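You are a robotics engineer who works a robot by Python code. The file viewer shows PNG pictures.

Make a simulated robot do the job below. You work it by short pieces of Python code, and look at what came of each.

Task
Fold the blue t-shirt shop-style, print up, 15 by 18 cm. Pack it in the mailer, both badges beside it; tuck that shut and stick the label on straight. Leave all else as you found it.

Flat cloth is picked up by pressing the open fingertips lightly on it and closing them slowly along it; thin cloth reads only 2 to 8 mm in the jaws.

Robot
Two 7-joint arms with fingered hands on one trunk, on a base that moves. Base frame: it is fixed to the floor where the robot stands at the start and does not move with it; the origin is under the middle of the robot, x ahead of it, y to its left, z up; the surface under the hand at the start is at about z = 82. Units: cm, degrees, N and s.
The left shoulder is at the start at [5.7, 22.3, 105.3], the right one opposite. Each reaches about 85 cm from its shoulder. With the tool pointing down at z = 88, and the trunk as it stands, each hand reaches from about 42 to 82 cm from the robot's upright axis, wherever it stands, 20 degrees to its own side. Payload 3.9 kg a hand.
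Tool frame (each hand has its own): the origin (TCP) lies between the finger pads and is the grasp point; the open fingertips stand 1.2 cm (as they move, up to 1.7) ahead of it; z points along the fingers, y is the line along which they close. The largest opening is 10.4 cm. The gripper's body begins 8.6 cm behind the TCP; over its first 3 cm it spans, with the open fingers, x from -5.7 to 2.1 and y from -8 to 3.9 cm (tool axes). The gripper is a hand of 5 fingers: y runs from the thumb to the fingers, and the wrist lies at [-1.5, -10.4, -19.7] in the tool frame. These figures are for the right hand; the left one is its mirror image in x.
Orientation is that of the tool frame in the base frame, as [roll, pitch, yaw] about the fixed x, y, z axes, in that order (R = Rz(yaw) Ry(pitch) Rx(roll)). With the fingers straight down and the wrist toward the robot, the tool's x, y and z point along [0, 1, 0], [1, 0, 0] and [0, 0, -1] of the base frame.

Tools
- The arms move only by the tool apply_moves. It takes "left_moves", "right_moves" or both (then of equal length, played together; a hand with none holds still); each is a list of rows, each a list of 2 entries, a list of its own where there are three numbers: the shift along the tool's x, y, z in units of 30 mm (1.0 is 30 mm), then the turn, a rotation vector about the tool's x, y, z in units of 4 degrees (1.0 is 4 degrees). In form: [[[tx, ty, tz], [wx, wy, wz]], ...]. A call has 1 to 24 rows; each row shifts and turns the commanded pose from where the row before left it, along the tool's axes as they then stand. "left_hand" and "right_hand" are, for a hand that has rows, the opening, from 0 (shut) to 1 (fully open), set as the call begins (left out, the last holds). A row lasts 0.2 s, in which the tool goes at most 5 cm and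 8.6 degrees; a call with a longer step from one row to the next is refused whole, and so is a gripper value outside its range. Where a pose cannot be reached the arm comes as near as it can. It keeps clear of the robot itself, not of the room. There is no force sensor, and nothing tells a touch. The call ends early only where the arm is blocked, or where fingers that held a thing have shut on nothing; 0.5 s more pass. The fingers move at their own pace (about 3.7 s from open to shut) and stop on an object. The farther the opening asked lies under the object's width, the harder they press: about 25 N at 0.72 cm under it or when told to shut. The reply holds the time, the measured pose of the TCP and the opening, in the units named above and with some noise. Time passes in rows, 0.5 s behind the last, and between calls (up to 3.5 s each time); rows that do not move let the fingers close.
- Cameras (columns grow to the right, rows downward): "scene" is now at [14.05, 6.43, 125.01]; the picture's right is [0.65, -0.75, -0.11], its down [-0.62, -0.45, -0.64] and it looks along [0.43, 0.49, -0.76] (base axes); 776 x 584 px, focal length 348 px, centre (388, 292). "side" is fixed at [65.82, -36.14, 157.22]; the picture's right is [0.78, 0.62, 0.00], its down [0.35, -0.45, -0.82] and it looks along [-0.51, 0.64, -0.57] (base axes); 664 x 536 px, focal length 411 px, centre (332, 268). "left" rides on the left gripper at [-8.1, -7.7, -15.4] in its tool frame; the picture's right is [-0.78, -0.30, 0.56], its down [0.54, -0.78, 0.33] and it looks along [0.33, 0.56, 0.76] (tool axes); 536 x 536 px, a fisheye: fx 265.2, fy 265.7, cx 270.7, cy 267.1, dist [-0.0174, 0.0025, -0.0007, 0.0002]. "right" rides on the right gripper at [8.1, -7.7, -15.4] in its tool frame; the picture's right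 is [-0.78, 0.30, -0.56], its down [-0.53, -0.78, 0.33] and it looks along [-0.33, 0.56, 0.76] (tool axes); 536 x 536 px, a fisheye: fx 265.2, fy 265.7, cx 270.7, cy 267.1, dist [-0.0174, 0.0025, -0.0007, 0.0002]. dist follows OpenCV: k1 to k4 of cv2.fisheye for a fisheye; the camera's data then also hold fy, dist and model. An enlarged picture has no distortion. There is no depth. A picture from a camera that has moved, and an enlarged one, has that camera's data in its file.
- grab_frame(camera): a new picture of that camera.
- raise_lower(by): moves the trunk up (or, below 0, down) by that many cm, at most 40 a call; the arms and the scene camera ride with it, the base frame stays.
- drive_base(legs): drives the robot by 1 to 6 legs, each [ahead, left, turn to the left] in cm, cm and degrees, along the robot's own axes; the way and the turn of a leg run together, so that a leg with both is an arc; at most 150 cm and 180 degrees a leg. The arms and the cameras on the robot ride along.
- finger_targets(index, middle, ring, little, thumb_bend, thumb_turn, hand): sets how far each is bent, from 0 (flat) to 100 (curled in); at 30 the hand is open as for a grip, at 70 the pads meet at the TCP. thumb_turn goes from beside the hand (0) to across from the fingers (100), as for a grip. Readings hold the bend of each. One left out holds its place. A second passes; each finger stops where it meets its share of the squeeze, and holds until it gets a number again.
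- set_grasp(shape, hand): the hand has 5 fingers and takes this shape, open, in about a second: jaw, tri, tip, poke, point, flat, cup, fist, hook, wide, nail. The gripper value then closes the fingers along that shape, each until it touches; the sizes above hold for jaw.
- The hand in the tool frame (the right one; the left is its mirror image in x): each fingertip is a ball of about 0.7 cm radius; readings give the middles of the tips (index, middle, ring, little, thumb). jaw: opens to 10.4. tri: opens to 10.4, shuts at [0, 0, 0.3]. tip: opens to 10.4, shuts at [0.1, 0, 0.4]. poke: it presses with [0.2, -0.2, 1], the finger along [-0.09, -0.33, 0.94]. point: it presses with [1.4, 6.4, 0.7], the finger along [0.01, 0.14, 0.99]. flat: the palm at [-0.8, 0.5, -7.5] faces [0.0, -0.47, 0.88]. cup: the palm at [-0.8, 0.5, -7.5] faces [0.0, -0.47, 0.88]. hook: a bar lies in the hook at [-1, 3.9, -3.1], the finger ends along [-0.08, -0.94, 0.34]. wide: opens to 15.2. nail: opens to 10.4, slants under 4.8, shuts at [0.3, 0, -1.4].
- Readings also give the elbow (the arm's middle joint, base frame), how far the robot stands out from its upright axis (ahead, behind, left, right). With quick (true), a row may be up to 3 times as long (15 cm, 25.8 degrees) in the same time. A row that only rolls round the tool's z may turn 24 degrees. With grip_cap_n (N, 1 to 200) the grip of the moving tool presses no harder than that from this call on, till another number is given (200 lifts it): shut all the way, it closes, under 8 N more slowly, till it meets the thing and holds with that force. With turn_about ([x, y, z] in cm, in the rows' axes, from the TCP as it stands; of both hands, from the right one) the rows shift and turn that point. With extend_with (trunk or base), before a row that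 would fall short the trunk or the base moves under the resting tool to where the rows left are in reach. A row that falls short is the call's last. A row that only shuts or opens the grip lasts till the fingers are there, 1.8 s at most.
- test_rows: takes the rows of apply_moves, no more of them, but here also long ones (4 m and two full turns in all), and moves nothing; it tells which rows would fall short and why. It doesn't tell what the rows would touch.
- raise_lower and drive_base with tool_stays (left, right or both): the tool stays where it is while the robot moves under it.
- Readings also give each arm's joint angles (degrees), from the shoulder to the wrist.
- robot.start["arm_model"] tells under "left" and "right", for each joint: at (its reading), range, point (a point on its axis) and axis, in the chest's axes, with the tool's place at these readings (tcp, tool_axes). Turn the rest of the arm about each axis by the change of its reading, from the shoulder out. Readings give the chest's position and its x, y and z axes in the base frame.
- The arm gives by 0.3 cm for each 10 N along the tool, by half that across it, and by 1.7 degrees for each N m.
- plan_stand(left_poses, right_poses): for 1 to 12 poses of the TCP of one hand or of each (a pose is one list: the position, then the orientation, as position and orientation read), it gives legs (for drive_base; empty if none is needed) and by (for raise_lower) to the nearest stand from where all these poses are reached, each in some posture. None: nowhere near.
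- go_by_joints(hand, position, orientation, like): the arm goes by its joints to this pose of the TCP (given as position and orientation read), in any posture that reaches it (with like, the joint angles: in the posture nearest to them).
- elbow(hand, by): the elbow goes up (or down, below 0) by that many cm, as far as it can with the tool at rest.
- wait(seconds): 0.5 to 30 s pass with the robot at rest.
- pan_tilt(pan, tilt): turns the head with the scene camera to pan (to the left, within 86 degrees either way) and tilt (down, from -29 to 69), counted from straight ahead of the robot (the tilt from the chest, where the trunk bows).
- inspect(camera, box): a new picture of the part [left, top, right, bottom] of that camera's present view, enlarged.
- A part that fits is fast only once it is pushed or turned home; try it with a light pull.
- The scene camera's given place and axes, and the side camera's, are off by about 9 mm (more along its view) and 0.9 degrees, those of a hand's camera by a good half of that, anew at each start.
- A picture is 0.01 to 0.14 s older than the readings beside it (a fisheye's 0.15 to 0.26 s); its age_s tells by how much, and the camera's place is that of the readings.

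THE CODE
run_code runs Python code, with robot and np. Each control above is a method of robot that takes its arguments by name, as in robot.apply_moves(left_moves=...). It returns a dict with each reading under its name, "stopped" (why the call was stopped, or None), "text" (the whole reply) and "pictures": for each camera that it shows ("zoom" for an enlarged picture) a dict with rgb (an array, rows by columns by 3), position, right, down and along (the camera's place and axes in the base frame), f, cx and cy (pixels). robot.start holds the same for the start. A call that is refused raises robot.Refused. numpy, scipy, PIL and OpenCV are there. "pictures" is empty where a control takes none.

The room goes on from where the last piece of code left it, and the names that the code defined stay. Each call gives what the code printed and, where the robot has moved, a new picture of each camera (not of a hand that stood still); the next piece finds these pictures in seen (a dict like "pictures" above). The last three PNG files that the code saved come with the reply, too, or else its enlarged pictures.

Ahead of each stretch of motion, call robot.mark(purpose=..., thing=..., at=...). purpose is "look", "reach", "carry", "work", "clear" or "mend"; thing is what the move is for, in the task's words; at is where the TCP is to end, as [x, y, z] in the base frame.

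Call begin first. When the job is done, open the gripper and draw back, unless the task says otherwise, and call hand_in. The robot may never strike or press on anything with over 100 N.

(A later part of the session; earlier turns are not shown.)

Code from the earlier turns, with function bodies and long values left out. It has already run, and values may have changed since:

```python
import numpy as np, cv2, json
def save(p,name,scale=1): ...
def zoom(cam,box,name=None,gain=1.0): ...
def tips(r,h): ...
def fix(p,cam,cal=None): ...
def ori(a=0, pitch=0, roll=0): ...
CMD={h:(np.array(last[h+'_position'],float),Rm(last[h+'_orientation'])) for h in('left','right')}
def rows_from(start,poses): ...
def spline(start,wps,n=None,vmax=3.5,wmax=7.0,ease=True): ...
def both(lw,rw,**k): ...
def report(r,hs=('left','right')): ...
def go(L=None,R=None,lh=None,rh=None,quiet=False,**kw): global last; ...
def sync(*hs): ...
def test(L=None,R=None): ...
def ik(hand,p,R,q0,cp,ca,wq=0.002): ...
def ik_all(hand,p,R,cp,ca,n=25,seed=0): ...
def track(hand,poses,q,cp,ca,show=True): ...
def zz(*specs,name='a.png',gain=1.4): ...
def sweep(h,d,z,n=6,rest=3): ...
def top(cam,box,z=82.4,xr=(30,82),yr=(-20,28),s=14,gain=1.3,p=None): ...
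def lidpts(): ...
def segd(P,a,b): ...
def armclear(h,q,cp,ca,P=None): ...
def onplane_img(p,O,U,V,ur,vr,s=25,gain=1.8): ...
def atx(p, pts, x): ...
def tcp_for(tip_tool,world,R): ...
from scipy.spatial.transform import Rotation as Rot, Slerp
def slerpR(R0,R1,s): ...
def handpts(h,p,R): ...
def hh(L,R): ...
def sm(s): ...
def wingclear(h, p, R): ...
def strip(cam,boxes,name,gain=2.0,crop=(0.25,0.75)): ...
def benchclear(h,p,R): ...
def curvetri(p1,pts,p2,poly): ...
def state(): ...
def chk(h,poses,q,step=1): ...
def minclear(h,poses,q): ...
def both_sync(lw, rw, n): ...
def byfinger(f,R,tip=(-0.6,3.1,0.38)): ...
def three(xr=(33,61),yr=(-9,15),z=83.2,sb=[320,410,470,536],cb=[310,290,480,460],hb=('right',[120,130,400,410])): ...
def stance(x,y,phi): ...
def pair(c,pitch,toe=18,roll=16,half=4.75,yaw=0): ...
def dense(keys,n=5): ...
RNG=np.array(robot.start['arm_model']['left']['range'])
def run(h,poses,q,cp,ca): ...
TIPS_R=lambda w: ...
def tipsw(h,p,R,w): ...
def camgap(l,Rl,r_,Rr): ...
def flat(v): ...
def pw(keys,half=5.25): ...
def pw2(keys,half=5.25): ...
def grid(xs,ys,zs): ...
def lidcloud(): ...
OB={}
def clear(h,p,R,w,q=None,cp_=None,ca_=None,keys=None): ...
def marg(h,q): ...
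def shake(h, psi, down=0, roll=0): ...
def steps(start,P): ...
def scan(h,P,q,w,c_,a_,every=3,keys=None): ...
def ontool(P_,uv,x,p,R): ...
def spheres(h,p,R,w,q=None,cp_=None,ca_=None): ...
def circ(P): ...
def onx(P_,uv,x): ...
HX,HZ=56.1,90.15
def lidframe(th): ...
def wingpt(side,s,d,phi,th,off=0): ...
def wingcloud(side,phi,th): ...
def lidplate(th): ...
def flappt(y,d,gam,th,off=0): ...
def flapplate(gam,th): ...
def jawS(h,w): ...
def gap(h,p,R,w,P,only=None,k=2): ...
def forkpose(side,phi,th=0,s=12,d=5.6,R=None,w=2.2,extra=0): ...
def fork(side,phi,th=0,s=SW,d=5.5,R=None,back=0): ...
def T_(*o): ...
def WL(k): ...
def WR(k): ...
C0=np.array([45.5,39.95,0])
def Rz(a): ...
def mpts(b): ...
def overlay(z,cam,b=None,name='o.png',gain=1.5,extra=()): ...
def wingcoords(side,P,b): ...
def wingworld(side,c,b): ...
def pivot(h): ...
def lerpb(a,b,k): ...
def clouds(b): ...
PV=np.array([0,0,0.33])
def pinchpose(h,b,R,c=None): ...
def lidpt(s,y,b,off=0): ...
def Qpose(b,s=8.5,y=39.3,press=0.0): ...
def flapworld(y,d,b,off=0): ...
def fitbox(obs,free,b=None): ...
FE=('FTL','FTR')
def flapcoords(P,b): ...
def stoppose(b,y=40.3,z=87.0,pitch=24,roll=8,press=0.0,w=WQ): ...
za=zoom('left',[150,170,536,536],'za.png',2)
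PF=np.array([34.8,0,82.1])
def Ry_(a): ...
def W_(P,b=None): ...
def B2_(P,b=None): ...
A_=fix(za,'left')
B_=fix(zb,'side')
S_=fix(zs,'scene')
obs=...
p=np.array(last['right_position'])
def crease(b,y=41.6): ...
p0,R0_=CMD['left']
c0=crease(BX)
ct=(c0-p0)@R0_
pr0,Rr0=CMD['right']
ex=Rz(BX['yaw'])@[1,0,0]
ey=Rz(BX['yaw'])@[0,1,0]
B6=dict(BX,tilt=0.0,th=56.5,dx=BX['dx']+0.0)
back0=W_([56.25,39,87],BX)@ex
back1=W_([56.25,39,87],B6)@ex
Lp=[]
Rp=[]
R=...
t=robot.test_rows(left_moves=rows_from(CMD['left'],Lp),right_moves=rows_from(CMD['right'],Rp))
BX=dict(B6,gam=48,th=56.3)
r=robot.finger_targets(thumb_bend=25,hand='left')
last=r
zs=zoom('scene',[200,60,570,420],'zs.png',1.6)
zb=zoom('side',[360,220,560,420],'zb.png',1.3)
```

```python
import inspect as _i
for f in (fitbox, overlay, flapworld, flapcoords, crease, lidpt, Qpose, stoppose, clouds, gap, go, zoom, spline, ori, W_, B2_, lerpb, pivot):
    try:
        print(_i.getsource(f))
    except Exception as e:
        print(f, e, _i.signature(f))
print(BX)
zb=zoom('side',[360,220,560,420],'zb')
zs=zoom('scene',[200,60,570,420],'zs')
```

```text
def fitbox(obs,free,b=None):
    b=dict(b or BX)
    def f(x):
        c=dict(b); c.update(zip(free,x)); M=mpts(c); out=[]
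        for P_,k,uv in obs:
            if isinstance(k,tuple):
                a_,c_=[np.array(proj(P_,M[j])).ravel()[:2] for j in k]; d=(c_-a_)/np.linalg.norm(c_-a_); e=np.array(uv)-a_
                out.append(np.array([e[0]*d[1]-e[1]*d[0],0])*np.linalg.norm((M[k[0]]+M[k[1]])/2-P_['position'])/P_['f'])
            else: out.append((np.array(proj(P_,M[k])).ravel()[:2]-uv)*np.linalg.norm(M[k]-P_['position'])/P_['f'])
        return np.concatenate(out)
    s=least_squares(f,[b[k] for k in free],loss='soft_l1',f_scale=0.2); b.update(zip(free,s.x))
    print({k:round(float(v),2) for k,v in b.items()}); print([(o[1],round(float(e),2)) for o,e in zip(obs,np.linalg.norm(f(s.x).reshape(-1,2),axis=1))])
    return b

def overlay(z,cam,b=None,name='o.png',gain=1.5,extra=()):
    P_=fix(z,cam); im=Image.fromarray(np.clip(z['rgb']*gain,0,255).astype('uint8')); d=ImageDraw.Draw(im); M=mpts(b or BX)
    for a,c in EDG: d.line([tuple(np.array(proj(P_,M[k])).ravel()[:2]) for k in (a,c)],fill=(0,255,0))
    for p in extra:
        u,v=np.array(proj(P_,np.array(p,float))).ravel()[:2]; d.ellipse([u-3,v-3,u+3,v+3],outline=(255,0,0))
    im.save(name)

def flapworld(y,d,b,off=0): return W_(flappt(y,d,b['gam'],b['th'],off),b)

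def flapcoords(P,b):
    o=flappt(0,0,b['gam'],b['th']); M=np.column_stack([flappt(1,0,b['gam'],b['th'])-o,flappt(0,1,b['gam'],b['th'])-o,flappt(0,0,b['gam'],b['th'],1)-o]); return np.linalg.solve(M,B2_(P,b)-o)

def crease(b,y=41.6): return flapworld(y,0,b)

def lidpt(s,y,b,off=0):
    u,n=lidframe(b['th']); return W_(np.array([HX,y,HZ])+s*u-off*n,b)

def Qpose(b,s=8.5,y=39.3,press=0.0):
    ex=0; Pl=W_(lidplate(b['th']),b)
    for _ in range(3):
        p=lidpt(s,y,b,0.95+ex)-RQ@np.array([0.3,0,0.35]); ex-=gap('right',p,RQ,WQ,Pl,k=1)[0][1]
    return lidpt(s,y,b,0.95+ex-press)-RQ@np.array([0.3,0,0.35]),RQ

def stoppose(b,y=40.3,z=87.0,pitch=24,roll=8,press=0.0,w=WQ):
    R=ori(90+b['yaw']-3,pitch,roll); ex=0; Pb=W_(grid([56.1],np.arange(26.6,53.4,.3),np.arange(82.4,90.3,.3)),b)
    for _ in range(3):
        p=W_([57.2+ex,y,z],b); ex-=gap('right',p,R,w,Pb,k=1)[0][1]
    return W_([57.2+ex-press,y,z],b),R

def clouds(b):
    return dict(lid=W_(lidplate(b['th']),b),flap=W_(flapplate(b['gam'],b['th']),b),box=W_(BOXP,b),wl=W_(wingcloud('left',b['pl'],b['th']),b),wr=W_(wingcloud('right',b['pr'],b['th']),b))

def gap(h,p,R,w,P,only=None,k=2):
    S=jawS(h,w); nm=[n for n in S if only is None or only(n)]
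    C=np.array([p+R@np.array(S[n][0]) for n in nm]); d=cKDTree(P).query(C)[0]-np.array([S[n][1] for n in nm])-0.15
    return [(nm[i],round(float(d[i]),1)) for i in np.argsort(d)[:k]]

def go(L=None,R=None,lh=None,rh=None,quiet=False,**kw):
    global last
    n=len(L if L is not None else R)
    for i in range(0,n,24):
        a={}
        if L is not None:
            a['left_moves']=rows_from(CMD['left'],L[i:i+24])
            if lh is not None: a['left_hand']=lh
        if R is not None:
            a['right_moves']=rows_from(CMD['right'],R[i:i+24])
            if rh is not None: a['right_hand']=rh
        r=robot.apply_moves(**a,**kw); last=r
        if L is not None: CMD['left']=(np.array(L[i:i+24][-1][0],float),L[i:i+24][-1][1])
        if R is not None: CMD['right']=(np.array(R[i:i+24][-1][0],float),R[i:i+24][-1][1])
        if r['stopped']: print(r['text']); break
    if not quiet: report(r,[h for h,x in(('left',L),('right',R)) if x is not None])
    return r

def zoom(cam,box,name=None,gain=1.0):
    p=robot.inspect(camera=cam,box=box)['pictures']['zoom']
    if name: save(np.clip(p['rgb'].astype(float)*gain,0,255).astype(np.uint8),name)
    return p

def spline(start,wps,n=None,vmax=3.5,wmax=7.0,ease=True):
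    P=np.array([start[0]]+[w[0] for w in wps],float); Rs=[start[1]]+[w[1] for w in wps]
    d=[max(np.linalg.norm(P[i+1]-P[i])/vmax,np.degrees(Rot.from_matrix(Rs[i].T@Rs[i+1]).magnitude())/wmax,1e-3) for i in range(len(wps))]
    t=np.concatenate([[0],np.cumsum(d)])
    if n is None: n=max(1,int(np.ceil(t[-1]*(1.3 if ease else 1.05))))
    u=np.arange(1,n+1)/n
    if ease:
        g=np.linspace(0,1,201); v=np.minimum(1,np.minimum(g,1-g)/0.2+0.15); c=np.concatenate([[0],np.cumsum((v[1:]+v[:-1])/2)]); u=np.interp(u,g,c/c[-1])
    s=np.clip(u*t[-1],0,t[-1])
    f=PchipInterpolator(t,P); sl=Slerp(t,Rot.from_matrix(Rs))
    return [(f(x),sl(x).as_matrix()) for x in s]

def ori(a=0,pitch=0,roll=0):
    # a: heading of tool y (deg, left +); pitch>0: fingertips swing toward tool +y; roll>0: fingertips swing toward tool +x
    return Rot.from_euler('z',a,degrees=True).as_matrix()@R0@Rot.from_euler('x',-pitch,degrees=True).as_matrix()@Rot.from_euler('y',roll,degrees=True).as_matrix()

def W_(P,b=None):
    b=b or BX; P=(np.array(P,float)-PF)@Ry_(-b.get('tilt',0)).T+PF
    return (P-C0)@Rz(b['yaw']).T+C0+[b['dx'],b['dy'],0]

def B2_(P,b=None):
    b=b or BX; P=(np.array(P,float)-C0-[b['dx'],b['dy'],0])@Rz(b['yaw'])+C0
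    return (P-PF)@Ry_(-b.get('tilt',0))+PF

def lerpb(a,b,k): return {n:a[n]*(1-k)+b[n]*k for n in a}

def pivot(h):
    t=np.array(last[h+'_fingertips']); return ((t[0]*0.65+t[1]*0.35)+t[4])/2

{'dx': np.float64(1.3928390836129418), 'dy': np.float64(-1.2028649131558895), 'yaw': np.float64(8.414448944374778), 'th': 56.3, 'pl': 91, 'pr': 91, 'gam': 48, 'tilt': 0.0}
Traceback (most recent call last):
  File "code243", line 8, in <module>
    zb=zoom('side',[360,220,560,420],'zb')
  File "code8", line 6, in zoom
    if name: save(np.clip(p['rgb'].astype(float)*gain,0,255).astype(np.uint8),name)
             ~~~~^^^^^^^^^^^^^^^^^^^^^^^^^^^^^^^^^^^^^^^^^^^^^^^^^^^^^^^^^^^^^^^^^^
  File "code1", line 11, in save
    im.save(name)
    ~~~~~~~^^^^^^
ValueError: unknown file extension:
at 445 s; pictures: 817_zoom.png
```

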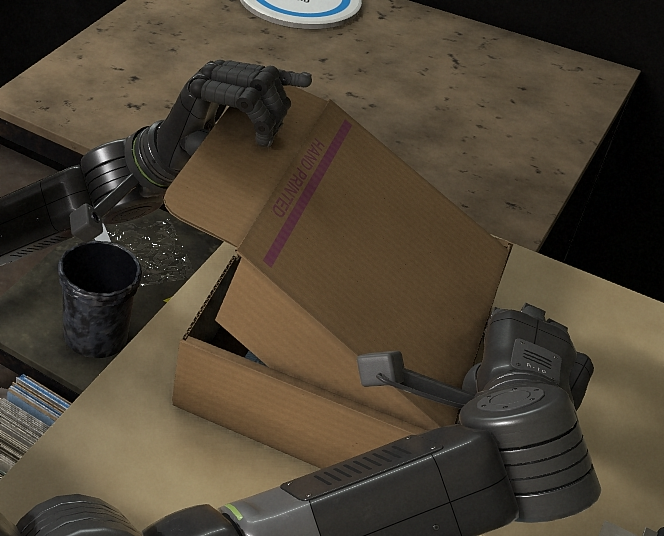

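```python
zb=zoom('side',[360,220,560,420],'zb.png',1.4)
zs=zoom('scene',[200,60,570,420],'zs.png',1.4)
pl_=robot.grab_frame(camera='left')['pictures']['left']; save(pl_['rgb'],'pl.png')
print(last['text'])
```

```text
clock: 445.4
left_position: [38.65, 38.75, 104.02]
left_orientation: [76.1, -0.9, 91.4]
left_opening: 3.99
left_shape: fingers
left_bend: [85.0, 85.0, 84.0, 59.0, 30.0, 97.0]
left_fingertips: [[-0.52, -1.62, -2.65], [0.97, -1.41, -2.8], [2.4, -1.48, -3.03], [4.44, 1.78, -0.82], [-0.01, -6.33, 0.04]]
left_joint angles: [23.3, 7.7, -2.0, 110.9, -33.0, 27.0, 61.2]
left_elbow: [-0.8, 26.8, 74.0]
right_position: [58.82, 39.15, 85.57]
right_orientation: [153.8, -6.4, -171.9]
right_opening: 7.32
right_shape: jaw
right_bend: [42.0, 41.0, 41.0, 41.0, 42.0, 99.0]
right_fingertips: [[0.55, 4.3, 0.41], [-1.09, 4.54, 0.34], [-2.81, 4.55, 0.09], [-4.2, 4.58, -1.39], [-0.04, -4.46, 0.32]]
right_joint angles: [78.9, 5.3, -40.4, 39.5, 89.5, -57.7, -50.3]
right_elbow: [45.8, -2.4, 95.0]
trunk travel left (down, up): [-17.5, 21.6]
robot x, y, heading: [1.76, -3.74, 34.9]
stands out: [78.0, 42.0, 32.0, 32.0]
chest position: [3.46, -2.6, 105.71]
chest axes: [[0.8085, 0.5639, -0.1685], [-0.5721, 0.8202, -0.0004], [0.138, 0.0968, 0.9857]]
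head pan, tilt: [5.1, 37.9]
at 445 s; pictures: zb.png, zs.png, pl.png
```

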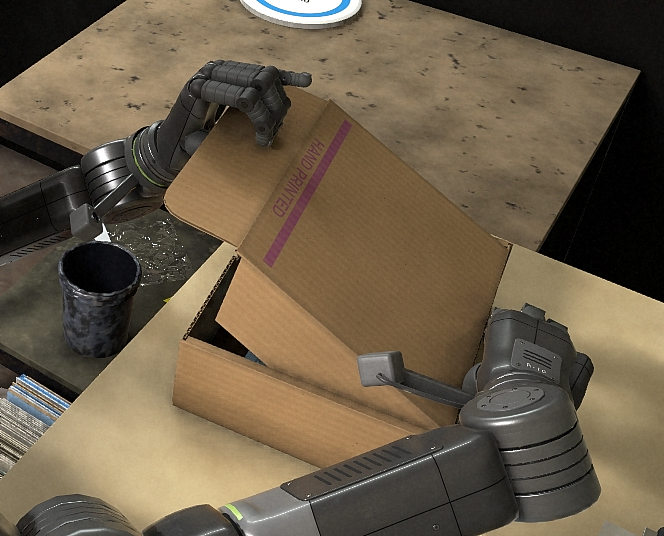

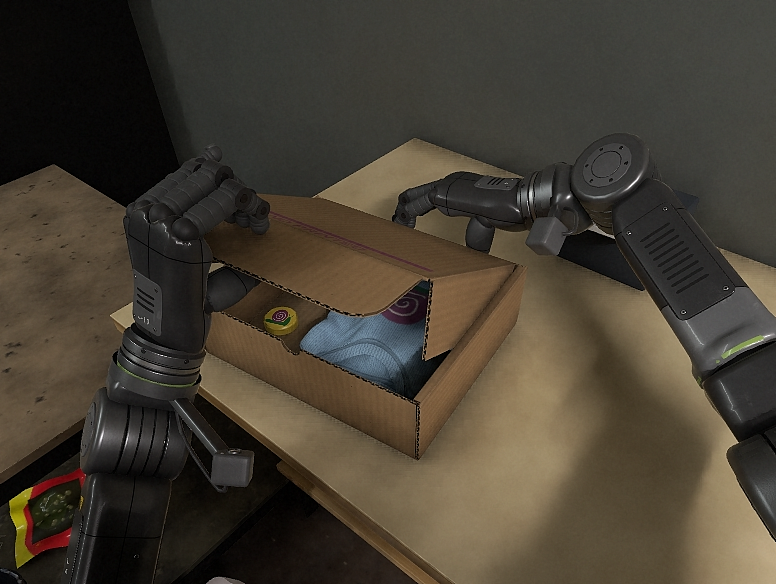

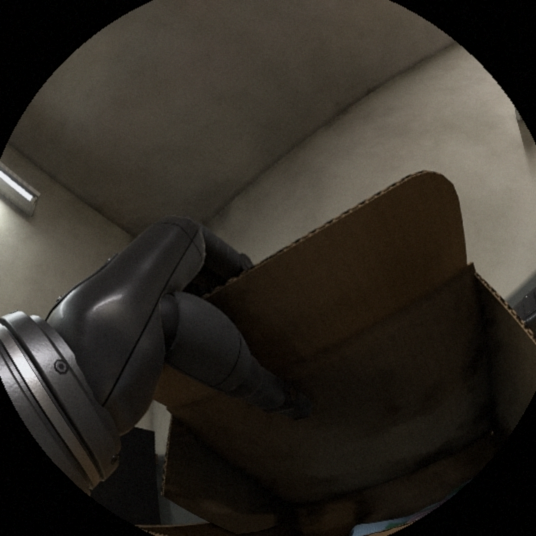

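```python
print(FE)
Pb=fix(zb,'side'); Ps=fix(zs,'scene')
obs=[(Pb,'FRb',(173,404)),(Pb,'FRt',(181,340)),(Pb,'BLt',(512,243)),(Pb,'LCR',(237,249)),(Pb,'LCL',(331,100)),(Pb,'WRt',(216,318)),
     (Ps,'FRb',(418,459)),(Ps,'FRt',(417,402)),(Ps,'BRt',(526,266)),(Ps,'LCR',(429,277)),(Ps,'WRt',(423,360)),
     (Ps,FE,(340,312)),(Ps,FE,(240,270)),(Pb,FE,(180,172)),(Pb,FE,(210,133))]
b=dict(BX); b['th']=61; b['gam']=20
b=fitbox(obs,['dx','dy','yaw','th','gam','pr'],b)
overlay(zb,'side',b,'o1.png',1.4); overlay(zs,'scene',b,'o2.png',1.4)
T=tips(last,'left'); print([flapcoords(t,b).round(2) for t in T])
T=tips(last,'right'); print([B2_(t,b).round(2) for t in T])
```

```text
('FTL', 'FTR')
{'dx': 1.26, 'dy': -1.24, 'yaw': 7.48, 'th': 60.74, 'pl': 91.0, 'pr': 90.77, 'gam': 20.0, 'tilt': 0.0}
[('FRb', 0.06), ('FRt', 0.14), ('BLt', 0.05), ('LCR', 0.09), ('LCL', 0.09), ('WRt', 0.34), ('FRb', 0.25), ('FRt', 0.36), ('BRt', 0.13), ('LCR', 0.23), ('WRt', 0.21), (('FTL', 'FTR'), 0.02), (('FTL', 'FTR'), 0.05), (('FTL', 'FTR'), 0.16), (('FTL', 'FTR'), 0.09)]
[array([40.79,  2.83,  0.99]), array([42.29,  2.89,  1.18]), array([43.74,  2.93,  1.07]), array([45.56,  1.99,  5.  ]), array([40.96, -1.54, -2.26])]
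[array([57.09, 42.85, 87.15]), array([58.74, 43.05, 87.14]), array([60.47, 42.97, 87.17]), array([62.01, 42.36, 88.35]), array([57.34, 34.95, 83.32])]
at 445 s; pictures: o1.png, o2.png
```

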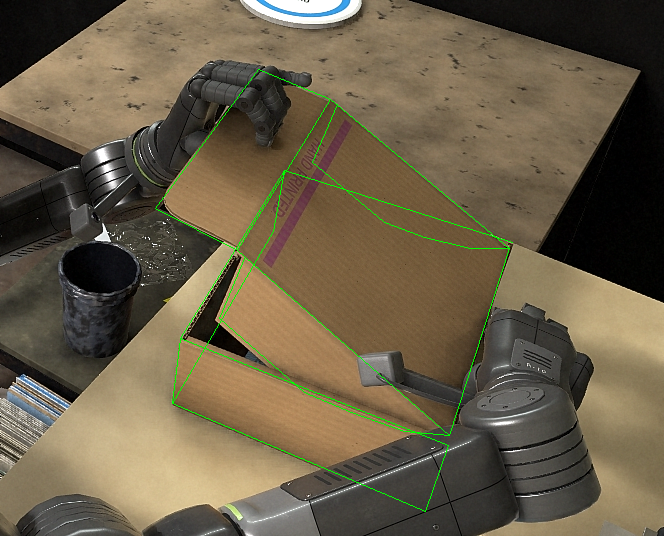

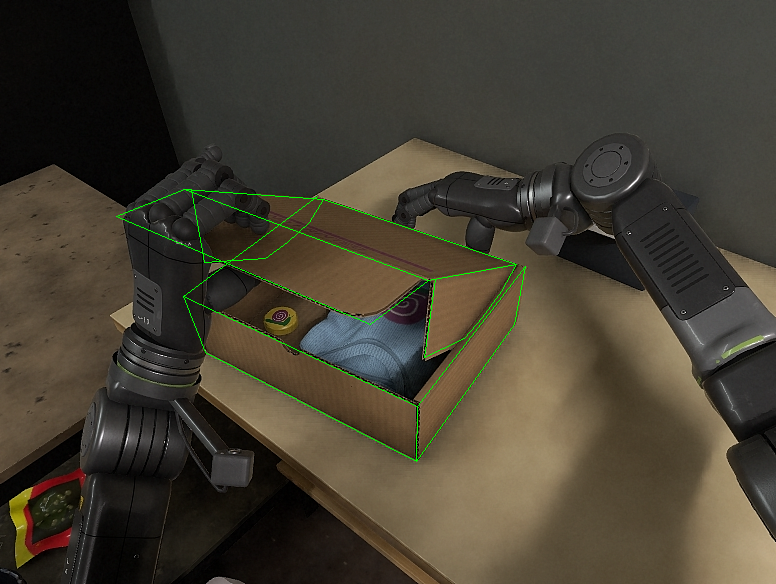

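```python
BX.update(b)
print(RNG, PV, OB.keys())
cp,ca,qL,qR=state()
YP=39.6
def pinchpose(b,pitch,d=5.6,pre=0.0,y=YP):
    R=ori(b['yaw'],pitch,0); p=flapworld(y,d,b); H=W_([HX,y,HZ],b); e=(H-p)/np.linalg.norm(H-p)
    return p+pre*e-R@np.array(PV),R
TAB=grid(np.arange(30.7,40,.4),np.arange(25,55,.4),[82.05])
q=qL
for th,gam,pit in [(60.7,20,90),(60,35,98),(59,50,104),(58,65,108),(58,75,110),(58,80,112)]:
    bb=dict(BX,th=th,gam=gam); p,R=pinchpose(bb,pit); o=ik('left',p,R,q,cp,ca); q=o[0]
    C=clouds(bb)
    print(th,gam,pit,p.round(1),[np.round(x,1) for x in o],gap('left',p,R,0.3,C['box']),gap('left',p,R,0.3,TAB,k=1),gap('left',p,R,0.3,C['flap'],k=4))
```

```text
[[ -66.  170.]
 [ -23.  147.]
 [-147.  147.]
 [   2.  144.]
 [-164.  164.]
 [-115.  115.]
 [-172.  172.]] [0.   0.   0.33] dict_keys(['lid', 'box', 'disp', 'wall'])
60.7 20 90 [ 33.4  36.6 101.3] [array([ 10.1,  22.7,  -5.5, 130.4, -32.8,   4.1,  63.7]), np.float64(0.0)] [('th10', 8.7), ('th02', 9.0)] [('carp', 13.4)] [('li00', -0.2), ('th00', -0.1), ('ri00', -0.1), ('mi00', -0.0)]
60 35 98 [ 33.5  36.6 100.1] [array([  8.3,  10. ,  -1.1, 123.6, -31.5,  20.5,  55.7]), np.float64(0.0)] [('th10', 7.3), ('th11', 7.4)] [('carp', 10.4)] [('li00', -0.1), ('th00', -0.1), ('mi00', -0.0), ('ri00', -0.0)]
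59 50 104 [34.  36.7 99. ] [array([  9. ,   2.9,   1.1, 117.1, -29.3,  31.9,  50.1]), np.float64(0.0)] [('th10', 5.9), ('th11', 5.9)] [('carp', 7.8)] [('th00', -0.1), ('mi00', -0.0), ('ix00', 0.0), ('ri00', 0.1)]
58 65 108 [34.8 36.8 98.1] [array([ 10.6,  -0.9,   2.1, 111.4, -27.6,  39.6,  46.4]), np.float64(0.0)] [('th11', 4.5), ('th12', 4.6)] [('carp', 5.5)] [('th00', -0.1), ('mi00', -0.0), ('ix00', -0.0), ('ri00', 0.1)]
58 75 110 [35.4 36.9 97.3] [array([ 11.7,  -2.8,   2.6, 107.6, -26.7,  43.9,  44.3]), np.float64(0.0)] [('th11', 3.4), ('th12', 3.4)] [('carp', 4.1)] [('th00', -0.2), ('mi00', -0.1), ('ix00', -0.1), ('th01', -0.0)]
58 80 112 [35.7 36.9 96.9] [array([ 12.8,  -4.1,   3.1, 104.8, -25.9,  47.3,  42.8]), np.float64(0.0)] [('th11', 2.8), ('th12', 2.8)] [('carp', 3.0)] [('th00', -0.2), ('mi00', -0.1), ('ix00', -0.1), ('th01', -0.1)]
at 445 s; pictures: none, as the robot has not moved
```

```python
pP,RP=pinchpose(dict(BX,gam=18),92)
robot.mark(purpose='mend',thing='mailer front flap',at=[round(float(v),1) for v in pP])
r=robot.finger_targets(index=55,middle=55,ring=55,little=55,hand='left'); last=r; print(r['left_bend'],r['left_fingertips'])
P=spline(CMD['left'],[(pP,RP)],n=7)
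r=go(L=P,lh=0.28)
zb=zoom('side',[360,220,560,420],'zb.png',1.4)
zs=zoom('scene',[200,60,570,420],'zs.png',1.4)
```

```text
[71.0, 68.0, 69.0, 51.0, 30.0, 97.0] [[-0.6, 1.28, -0.31], [1.14, 1.46, -0.18], [2.68, 1.39, -0.58], [4.33, 3.4, -1.11], [-0.01, -6.33, 0.04]]
t 448.6 stopped: None
  left [ 33.45  36.61 101.3 ] err [-0.02 -0.   -0.15] [0.1 0.1 0.4] open 2.76 bend [59.0, 59.0, 58.0, 59.0, 59.0, 100.0] elbow [-10.5, 27.8, 74.1] q [10.0, 19.3, -4.8, 129.6, -36.1, 6.8, 64.5]
     tips [[33.85, 36.05, 103.51], [33.61, 37.71, 103.54], [33.06, 39.42, 103.46], [31.62, 40.63, 103.76], [33.8, 36.64, 99.01]]
at 449 s; pictures: scene, left, side, zb.png, zs.png
```

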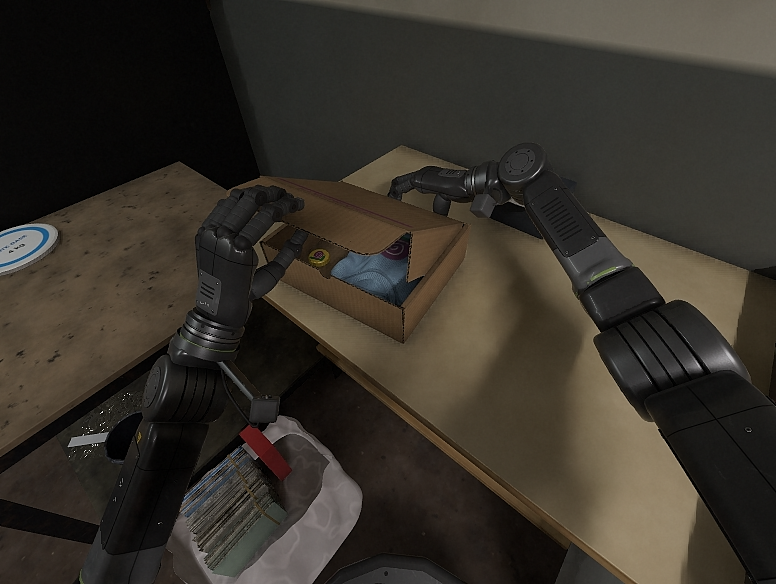

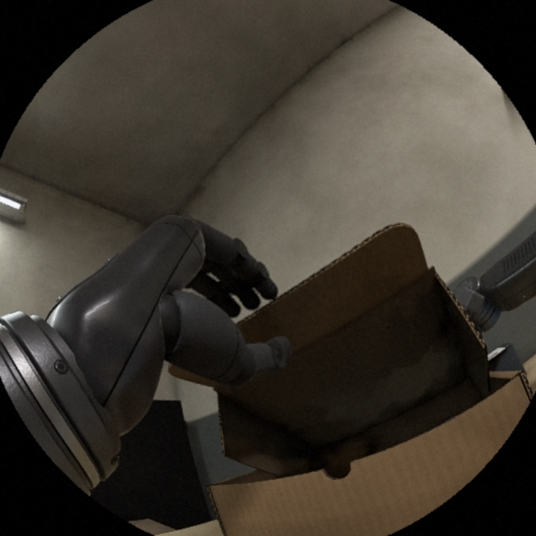

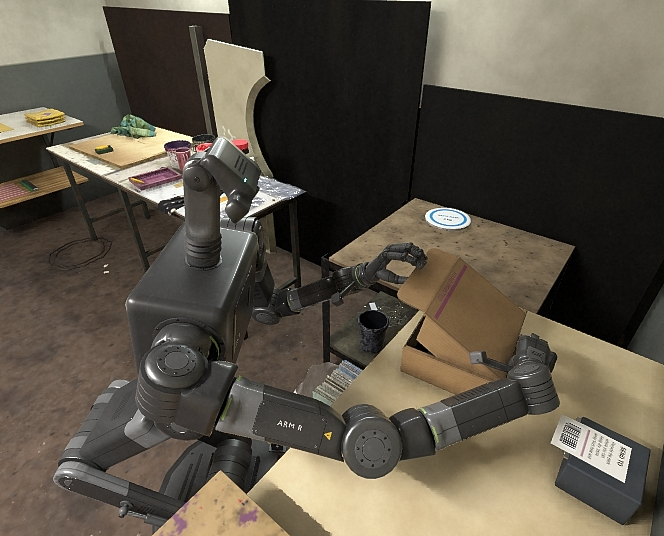

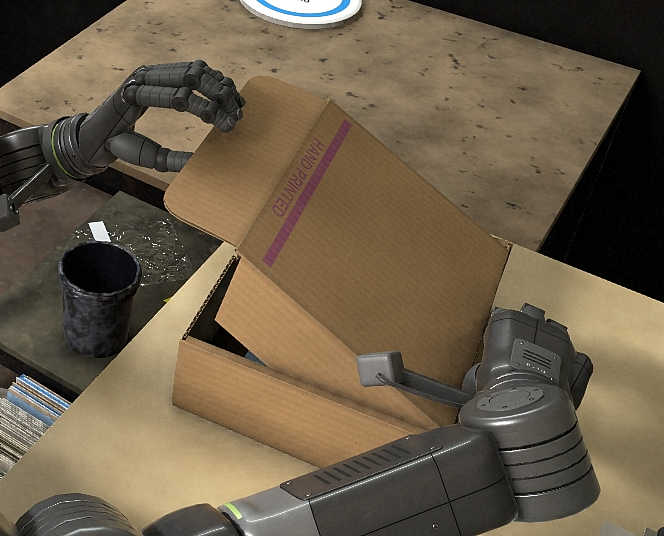

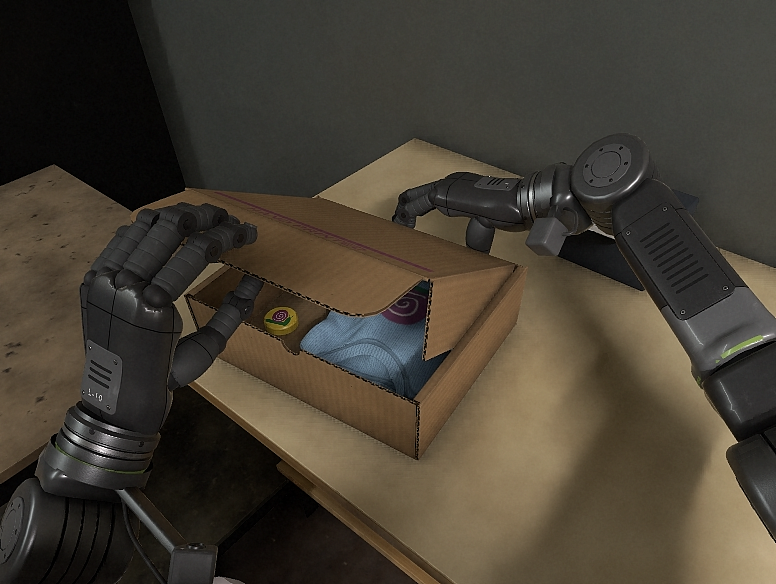

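```python
zl=zoom('left',[160,190,480,510],'zl.png',1.8)
overlay(zl,'left',BX,'o1.png',1.8,extra=tips(last,'left'))
T=tips(last,'left'); print([flapcoords(t,BX).round(2) for t in T])
overlay(zb,'side',BX,'o2.png',1.4,extra=T)
```

```text
[array([38.99,  5.95,  2.21]), array([40.67,  5.98,  2.24]), array([42.43,  6.28,  2.1 ]), array([43.83,  7.59,  2.2 ]), array([39.59,  5.2 , -2.22])]
at 449 s; pictures: zl.png, o1.png, o2.png
```

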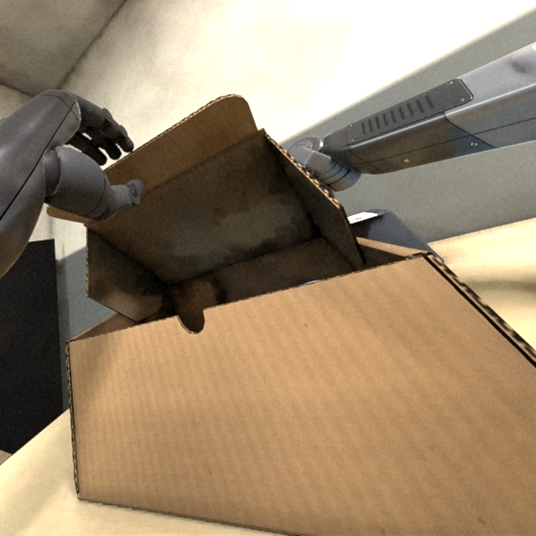

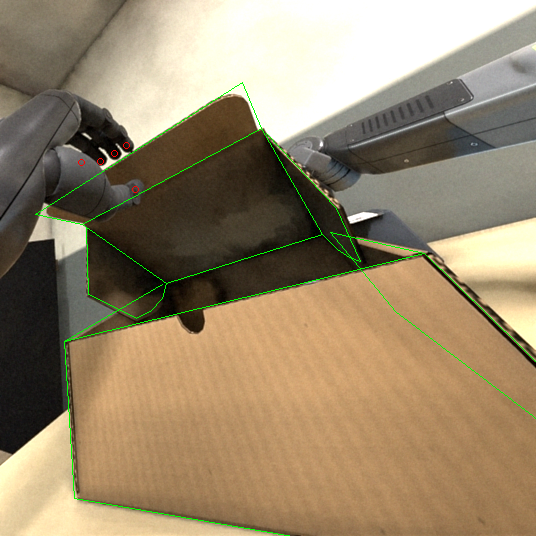

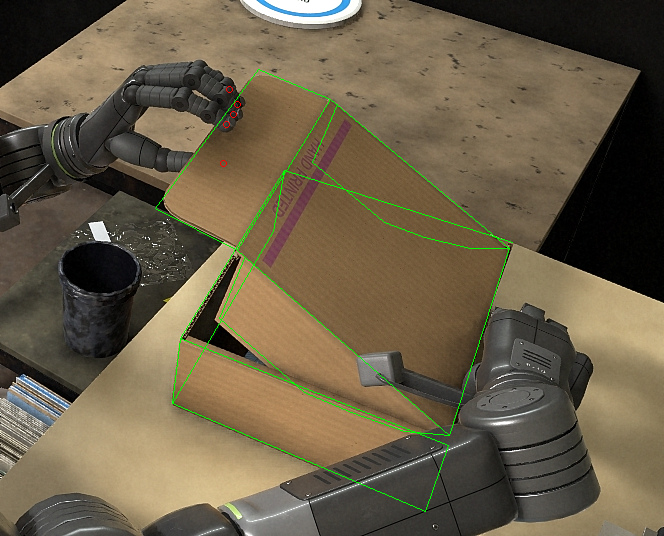

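```python
keys=[(20,60.7,92,0.0),(30,60,97,0.45),(40,59.3,102,0.6),(52,58.5,106,0.6)]
def togpath(keys,n):
    K=np.array(keys,float); out=[]
    for g in np.linspace(K[0,0],K[-1,0],n+1)[1:]:
        th,pit,pre=[np.interp(g,K[:,0],K[:,i]) for i in (1,2,3)]
        out.append(pinchpose(dict(BX,th=th,gam=g),pit,pre=pre))
    return out
P=togpath(keys,10)
robot.mark(purpose='work',thing='mailer front flap',at=[round(float(v),1) for v in P[-1][0]])
r=go(L=[CMD['left']],lh=0.0,grip_cap_n=24)
r=go(L=P)
zb=zoom('side',[360,220,560,420],'zb.png',1.4)
zs=zoom('scene',[200,60,570,420],'zs.png',1.4)
report(r)
```

```text
t 450.4 stopped: None
  left [ 33.53  36.64 101.34] err [ 0.06  0.03 -0.11] [0.4 0.3 0.5] open 0.0 bend [71.0, 71.0, 71.0, 71.0, 69.0, 100.0] elbow [-10.5, 28.0, 74.2] q [10.2, 19.6, -5.0, 129.5, -36.2, 6.5, 64.4]
     tips [[34.06, 35.7, 101.79], [33.69, 37.72, 101.74], [33.18, 39.37, 101.81], [31.79, 40.62, 102.02], [33.83, 36.64, 100.59]]
t 452.9 stopped: None
  left [34.34 36.81 98.9 ] err [-0.35  0.04  0.1 ] [ 0.5 -0.3  0.4] open 0.0 bend [70.0, 71.0, 71.0, 71.0, 69.0, 100.0] elbow [-4.7, 19.7, 72.4] q [10.2, 1.1, 1.1, 114.6, -28.1, 35.2, 47.1]
     tips [[34.74, 35.58, 99.43], [34.39, 37.87, 99.59], [33.88, 39.53, 99.37], [32.35, 40.79, 99.14], [34.74, 36.61, 98.24]]
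t 452.9 stopped: None
  left [34.34 36.81 98.9 ] err [-0.35  0.04  0.1 ] [ 0.5 -0.3  0.4] open 0.0 bend [70.0, 71.0, 71.0, 71.0, 69.0, 100.0] elbow [-4.7, 19.7, 72.4] q [10.2, 1.1, 1.1, 114.6, -28.1, 35.2, 47.1]
     tips [[34.74, 35.58, 99.43], [34.39, 37.87, 99.59], [33.88, 39.53, 99.37], [32.35, 40.79, 99.14], [34.74, 36.61, 98.24]]
  right [59.08 39.02 85.61] err [ 0.29 -0.22  0.06] [0.1 0.3 0.2] open 7.53 bend [42.0, 41.0, 41.0, 41.0, 40.0, 99.0] elbow [46.0, -2.5, 95.4] q [79.8, 5.7, -42.4, 38.3, 92.5, -57.1, -51.2]
     tips [[58.06, 43.02, 87.23], [59.76, 43.38, 87.18], [61.49, 43.52, 87.21], [63.1, 43.11, 88.38], [59.47, 35.18, 83.3]]
at 453 s; pictures: scene, left, side, zb.png, zs.png
```

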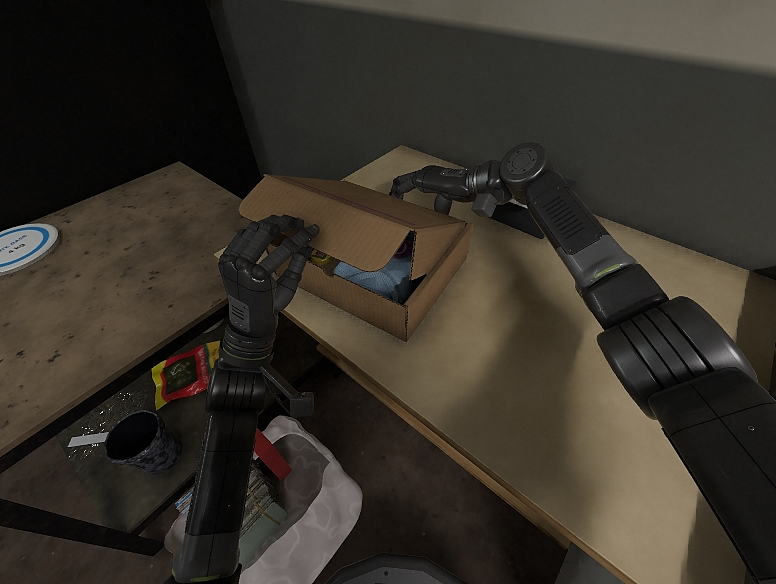

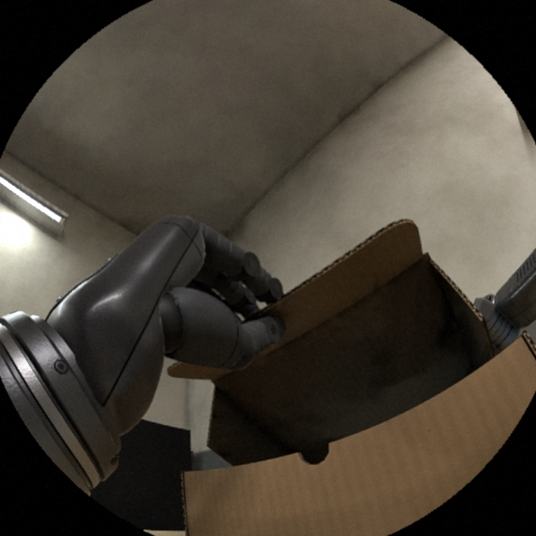

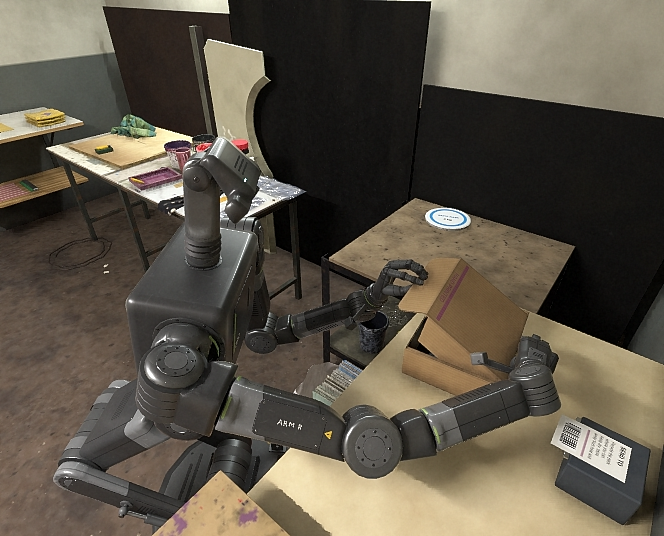

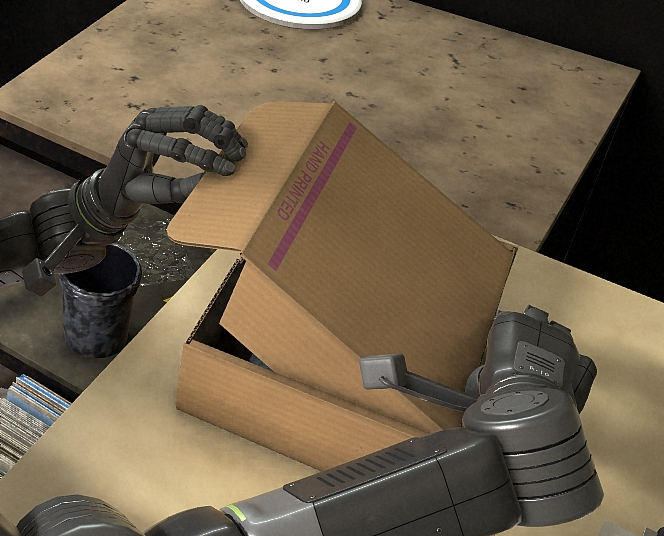

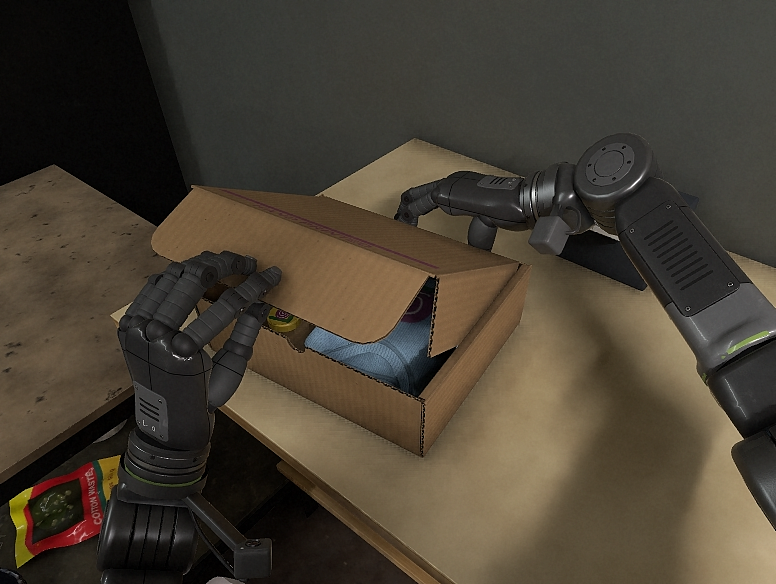

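```python
Pb=fix(zb,'side'); Ps=fix(zs,'scene')
obs=[(Pb,'FRb',(177,408)),(Pb,'FRt',(185,343)),(Pb,'BLt',(517,247)),(Pb,'LCR',(242,252)),(Pb,'LCL',(335,102)),(Pb,'WRt',(220,322)),
     (Ps,'FRb',(423,456)),(Ps,'FRt',(423,399)),(Ps,'BRt',(531,265)),(Ps,'LCR',(435,275)),(Ps,'WRt',(429,357)),(Ps,'LCL',(193,186)),
     (Ps,FE,(340,334)),(Ps,FE,(170,260)),(Pb,FE,(180,208)),(Pb,FE,(245,118))]
b=dict(BX); b['th']=59; b['gam']=48
b=fitbox(obs,['dx','dy','yaw','th','gam'],b)
overlay(zb,'side',b,'o1.png',1.4); overlay(zs,'scene',b,'o2.png',1.4)
T=tips(last,'left'); print([flapcoords(t,b).round(2) for t in T])
T=tips(last,'right'); print([B2_(t,b).round(2) for t in T])
```

```text
{'dx': 1.78, 'dy': -1.46, 'yaw': 7.35, 'th': 60.62, 'pl': 91.0, 'pr': 90.77, 'gam': 43.58, 'tilt': 0.0}
[('FRb', 0.09), ('FRt', 0.06), ('BLt', 0.09), ('LCR', 0.14), ('LCL', 0.04), ('WRt', 0.35), ('FRb', 0.27), ('FRt', 0.37), ('BRt', 0.13), ('LCR', 0.13), ('WRt', 0.21), ('LCL', 0.16), (('FTL', 'FTR'), 0.04), (('FTL', 'FTR'), 0.15), (('FTL', 'FTR'), 0.06), (('FTL', 'FTR'), 0.05)]
[array([38.67,  5.28,  0.33]), array([40.98,  5.29,  0.5 ]), array([42.69,  5.63,  0.36]), array([44.14,  7.  ,  0.47]), array([39.69,  5.44, -0.86])]
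[array([56.77, 43.06, 87.23]), array([58.5 , 43.2 , 87.18]), array([60.24, 43.12, 87.21]), array([61.78, 42.51, 88.38]), array([57.17, 35.11, 83.3 ])]
at 453 s; pictures: o1.png, o2.png
```

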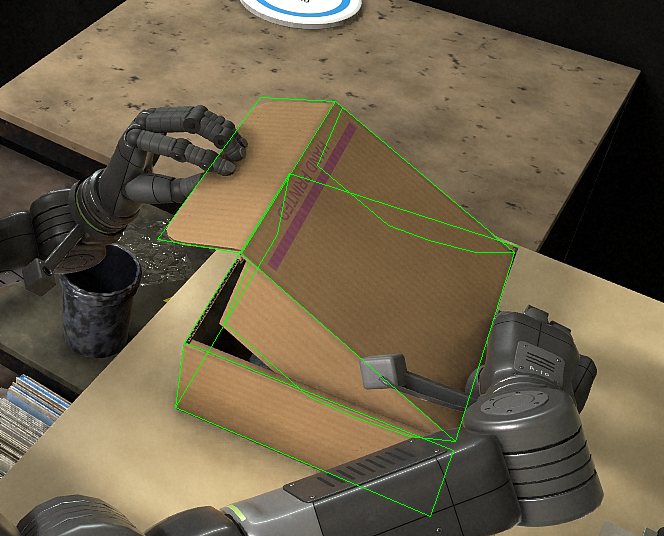

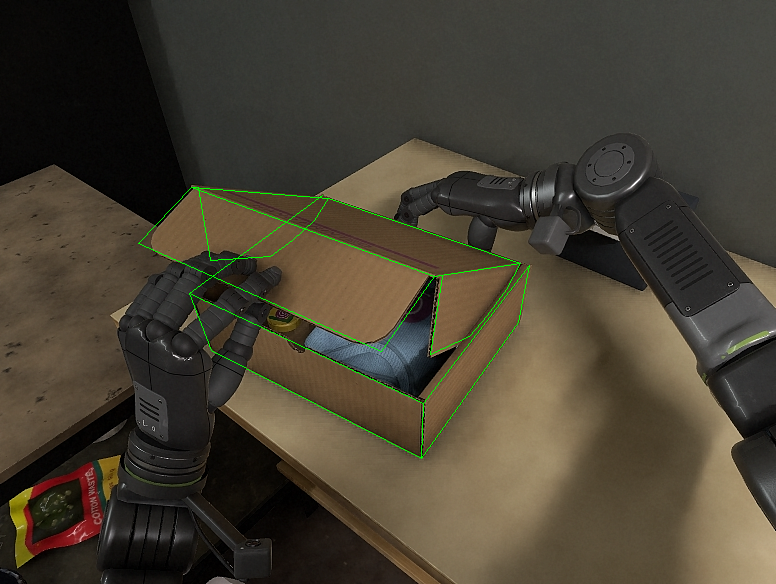

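```python
BX.update(b)
def togpath(keys,n,d=5.4):
    K=np.array(keys,float); out=[]
    for g in np.linspace(K[0,0],K[-1,0],n+1)[1:]:
        th,pit,pre=[np.interp(g,K[:,0],K[:,i]) for i in (1,2,3)]
        out.append(pinchpose(dict(BX,th=th,gam=g),pit,d=d,pre=pre))
    return out
print(pinchpose(dict(BX,th=60.3,gam=45),106,d=5.4,pre=0.35)[0],CMD['left'][0])
P=togpath([(45,60.3,106,0.35),(60,59.3,110,0.35),(80,58,112,0.35)],11)
print(np.round([p for p,_ in P],2))
robot.mark(purpose='work',thing='mailer front flap',at=[round(float(v),1) for v in P[-1][0]])
r=go(L=P)
zb=zoom('side',[360,220,560,420],'zb.png',1.4)
zs=zoom('scene',[200,60,570,420],'zs.png',1.4)
report(r,['right'])
```

```text
[34.67402808 36.51206374 98.86424675] [34.68970245 36.77404409 98.80085966]
[[34.79 36.53 98.66]
 [34.93 36.54 98.46]
 [35.08 36.56 98.27]
 [35.24 36.58 98.08]
 [35.41 36.61 97.9 ]
 [35.6  36.63 97.72]
 [35.8  36.66 97.56]
 [36.   36.68 97.4 ]
 [36.23 36.71 97.25]
 [36.46 36.74 97.11]
 [36.7  36.77 96.98]]
t 455.6 stopped: None
  left [36.21 36.75 97.26] err [-0.49 -0.02  0.28] [ 0.5 -1.3  0.5] open 0.0 bend [70.0, 70.0, 71.0, 71.0, 70.0, 100.0] elbow [-4.4, 23.4, 72.8] q [14.5, 6.7, -7.8, 103.4, -4.8, 45.0, 24.0]
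     tips [[36.39, 36.41, 97.96], [36.16, 37.77, 98.11], [35.53, 39.35, 97.72], [34.18, 40.76, 97.36], [36.69, 36.89, 96.7]]
t 455.6 stopped: None
  right [59.09 39.03 85.64] err [ 0.3  -0.21  0.09] [-0.1  0.3 -0.1] open 7.11 bend [42.0, 41.0, 41.0, 41.0, 43.0, 99.0] elbow [46.0, -2.5, 95.5] q [79.9, 5.7, -42.6, 38.2, 92.2, -57.0, -50.8]
     tips [[58.09, 43.04, 87.25], [59.79, 43.39, 87.2], [61.52, 43.52, 87.23], [63.13, 43.11, 88.4], [59.34, 35.15, 83.52]]
at 456 s; pictures: scene, left, side, zb.png, zs.png
```

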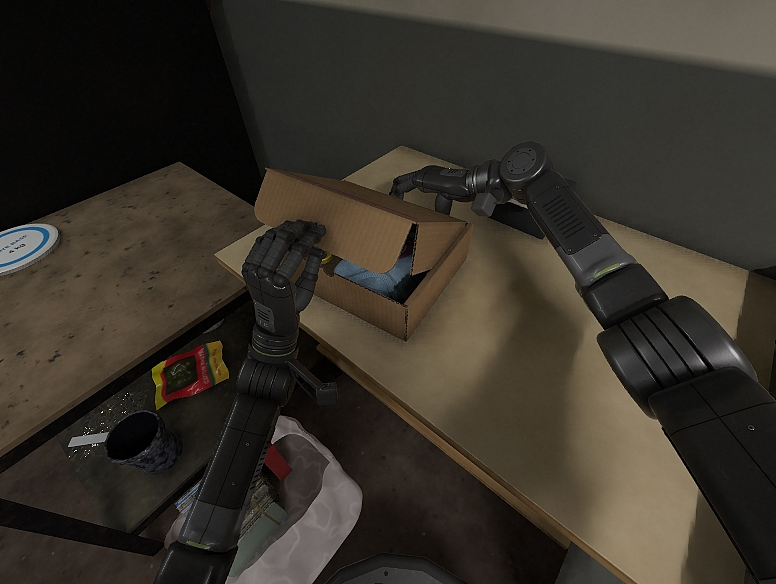

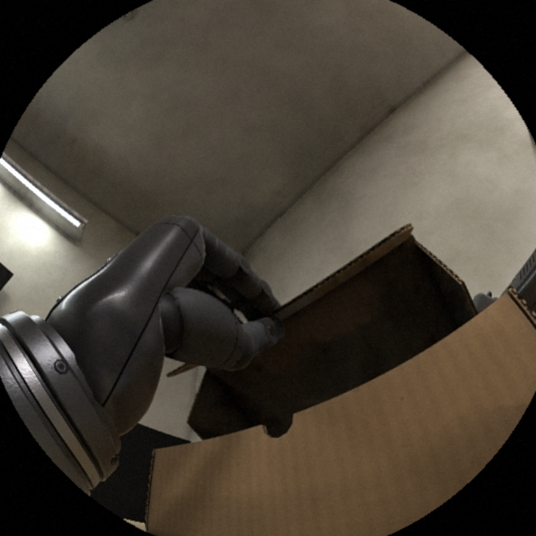

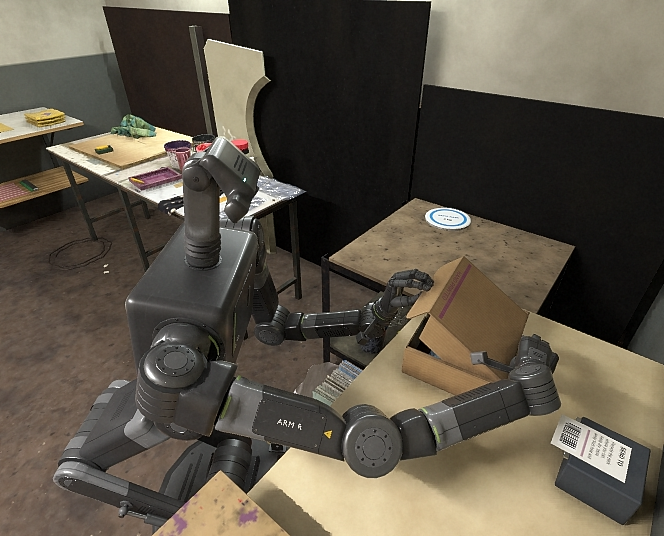

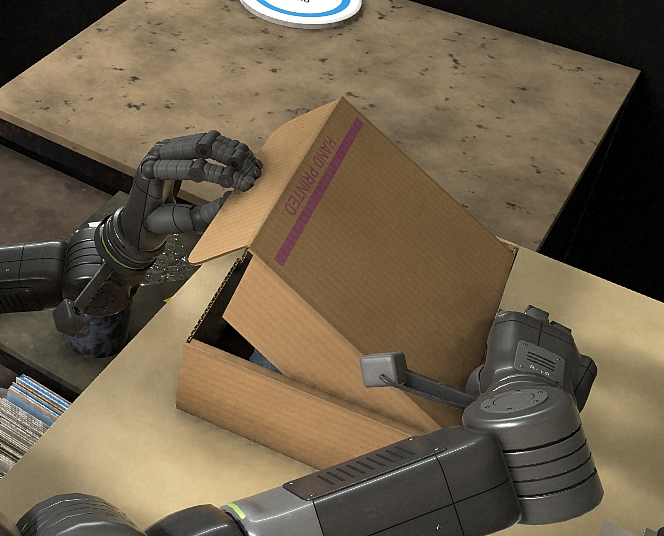

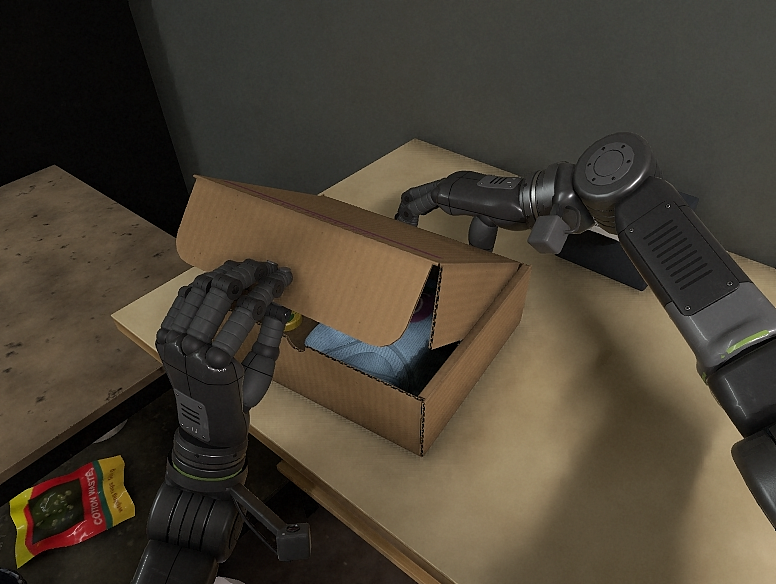

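```python
Pb=fix(zb,'side'); Ps=fix(zs,'scene')
obs=[(Pb,'FRb',(177,408)),(Pb,'FRt',(185,343)),(Pb,'BLt',(517,247)),(Pb,'LCR',(248,247)),(Pb,'LCL',(344,96)),(Pb,'WRt',(223,316)),
     (Ps,'FRb',(423,456)),(Ps,'FRt',(423,399)),(Ps,'BRt',(531,265)),(Ps,'LCR',(436,263)),(Ps,'WRt',(431,349)),(Ps,'LCL',(195,175)),
     (Ps,FE,(360,339)),(Ps,FE,(198,268)),(Pb,FE,(205,231))]
b=dict(BX); b['th']=58; b['gam']=72
b=fitbox(obs,['dx','dy','yaw','th','gam'],b)
overlay(zb,'side',b,'o1.png',1.4); overlay(zs,'scene',b,'o2.png',1.4)
T=tips(last,'left'); print([flapcoords(t,b).round(2) for t in T])
zl=zoom('left',[160,190,480,510]); overlay(zl,'left',b,'o3.png',1.8,extra=T)
```

```text
{'dx': 1.84, 'dy': -1.46, 'yaw': 7.15, 'th': 58.11, 'pl': 91.0, 'pr': 90.77, 'gam': 73.45, 'tilt': 0.0}
[('FRb', 0.07), ('FRt', 0.06), ('BLt', 0.18), ('LCR', 0.13), ('LCL', 0.1), ('WRt', 0.36), ('FRb', 0.25), ('FRt', 0.34), ('BRt', 0.12), ('LCR', 0.19), ('WRt', 0.23), ('LCL', 0.14), (('FTL', 'FTR'), 0.01), (('FTL', 'FTR'), 0.08), (('FTL', 'FTR'), 0.0)]
[array([39.25,  5.12,  0.22]), array([40.63,  5.06,  0.37]), array([42.27,  5.64,  0.36]), array([43.84,  6.75,  0.87]), array([39.69,  5.69, -0.96])]
at 456 s; pictures: o1.png, o2.png, o3.png
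```

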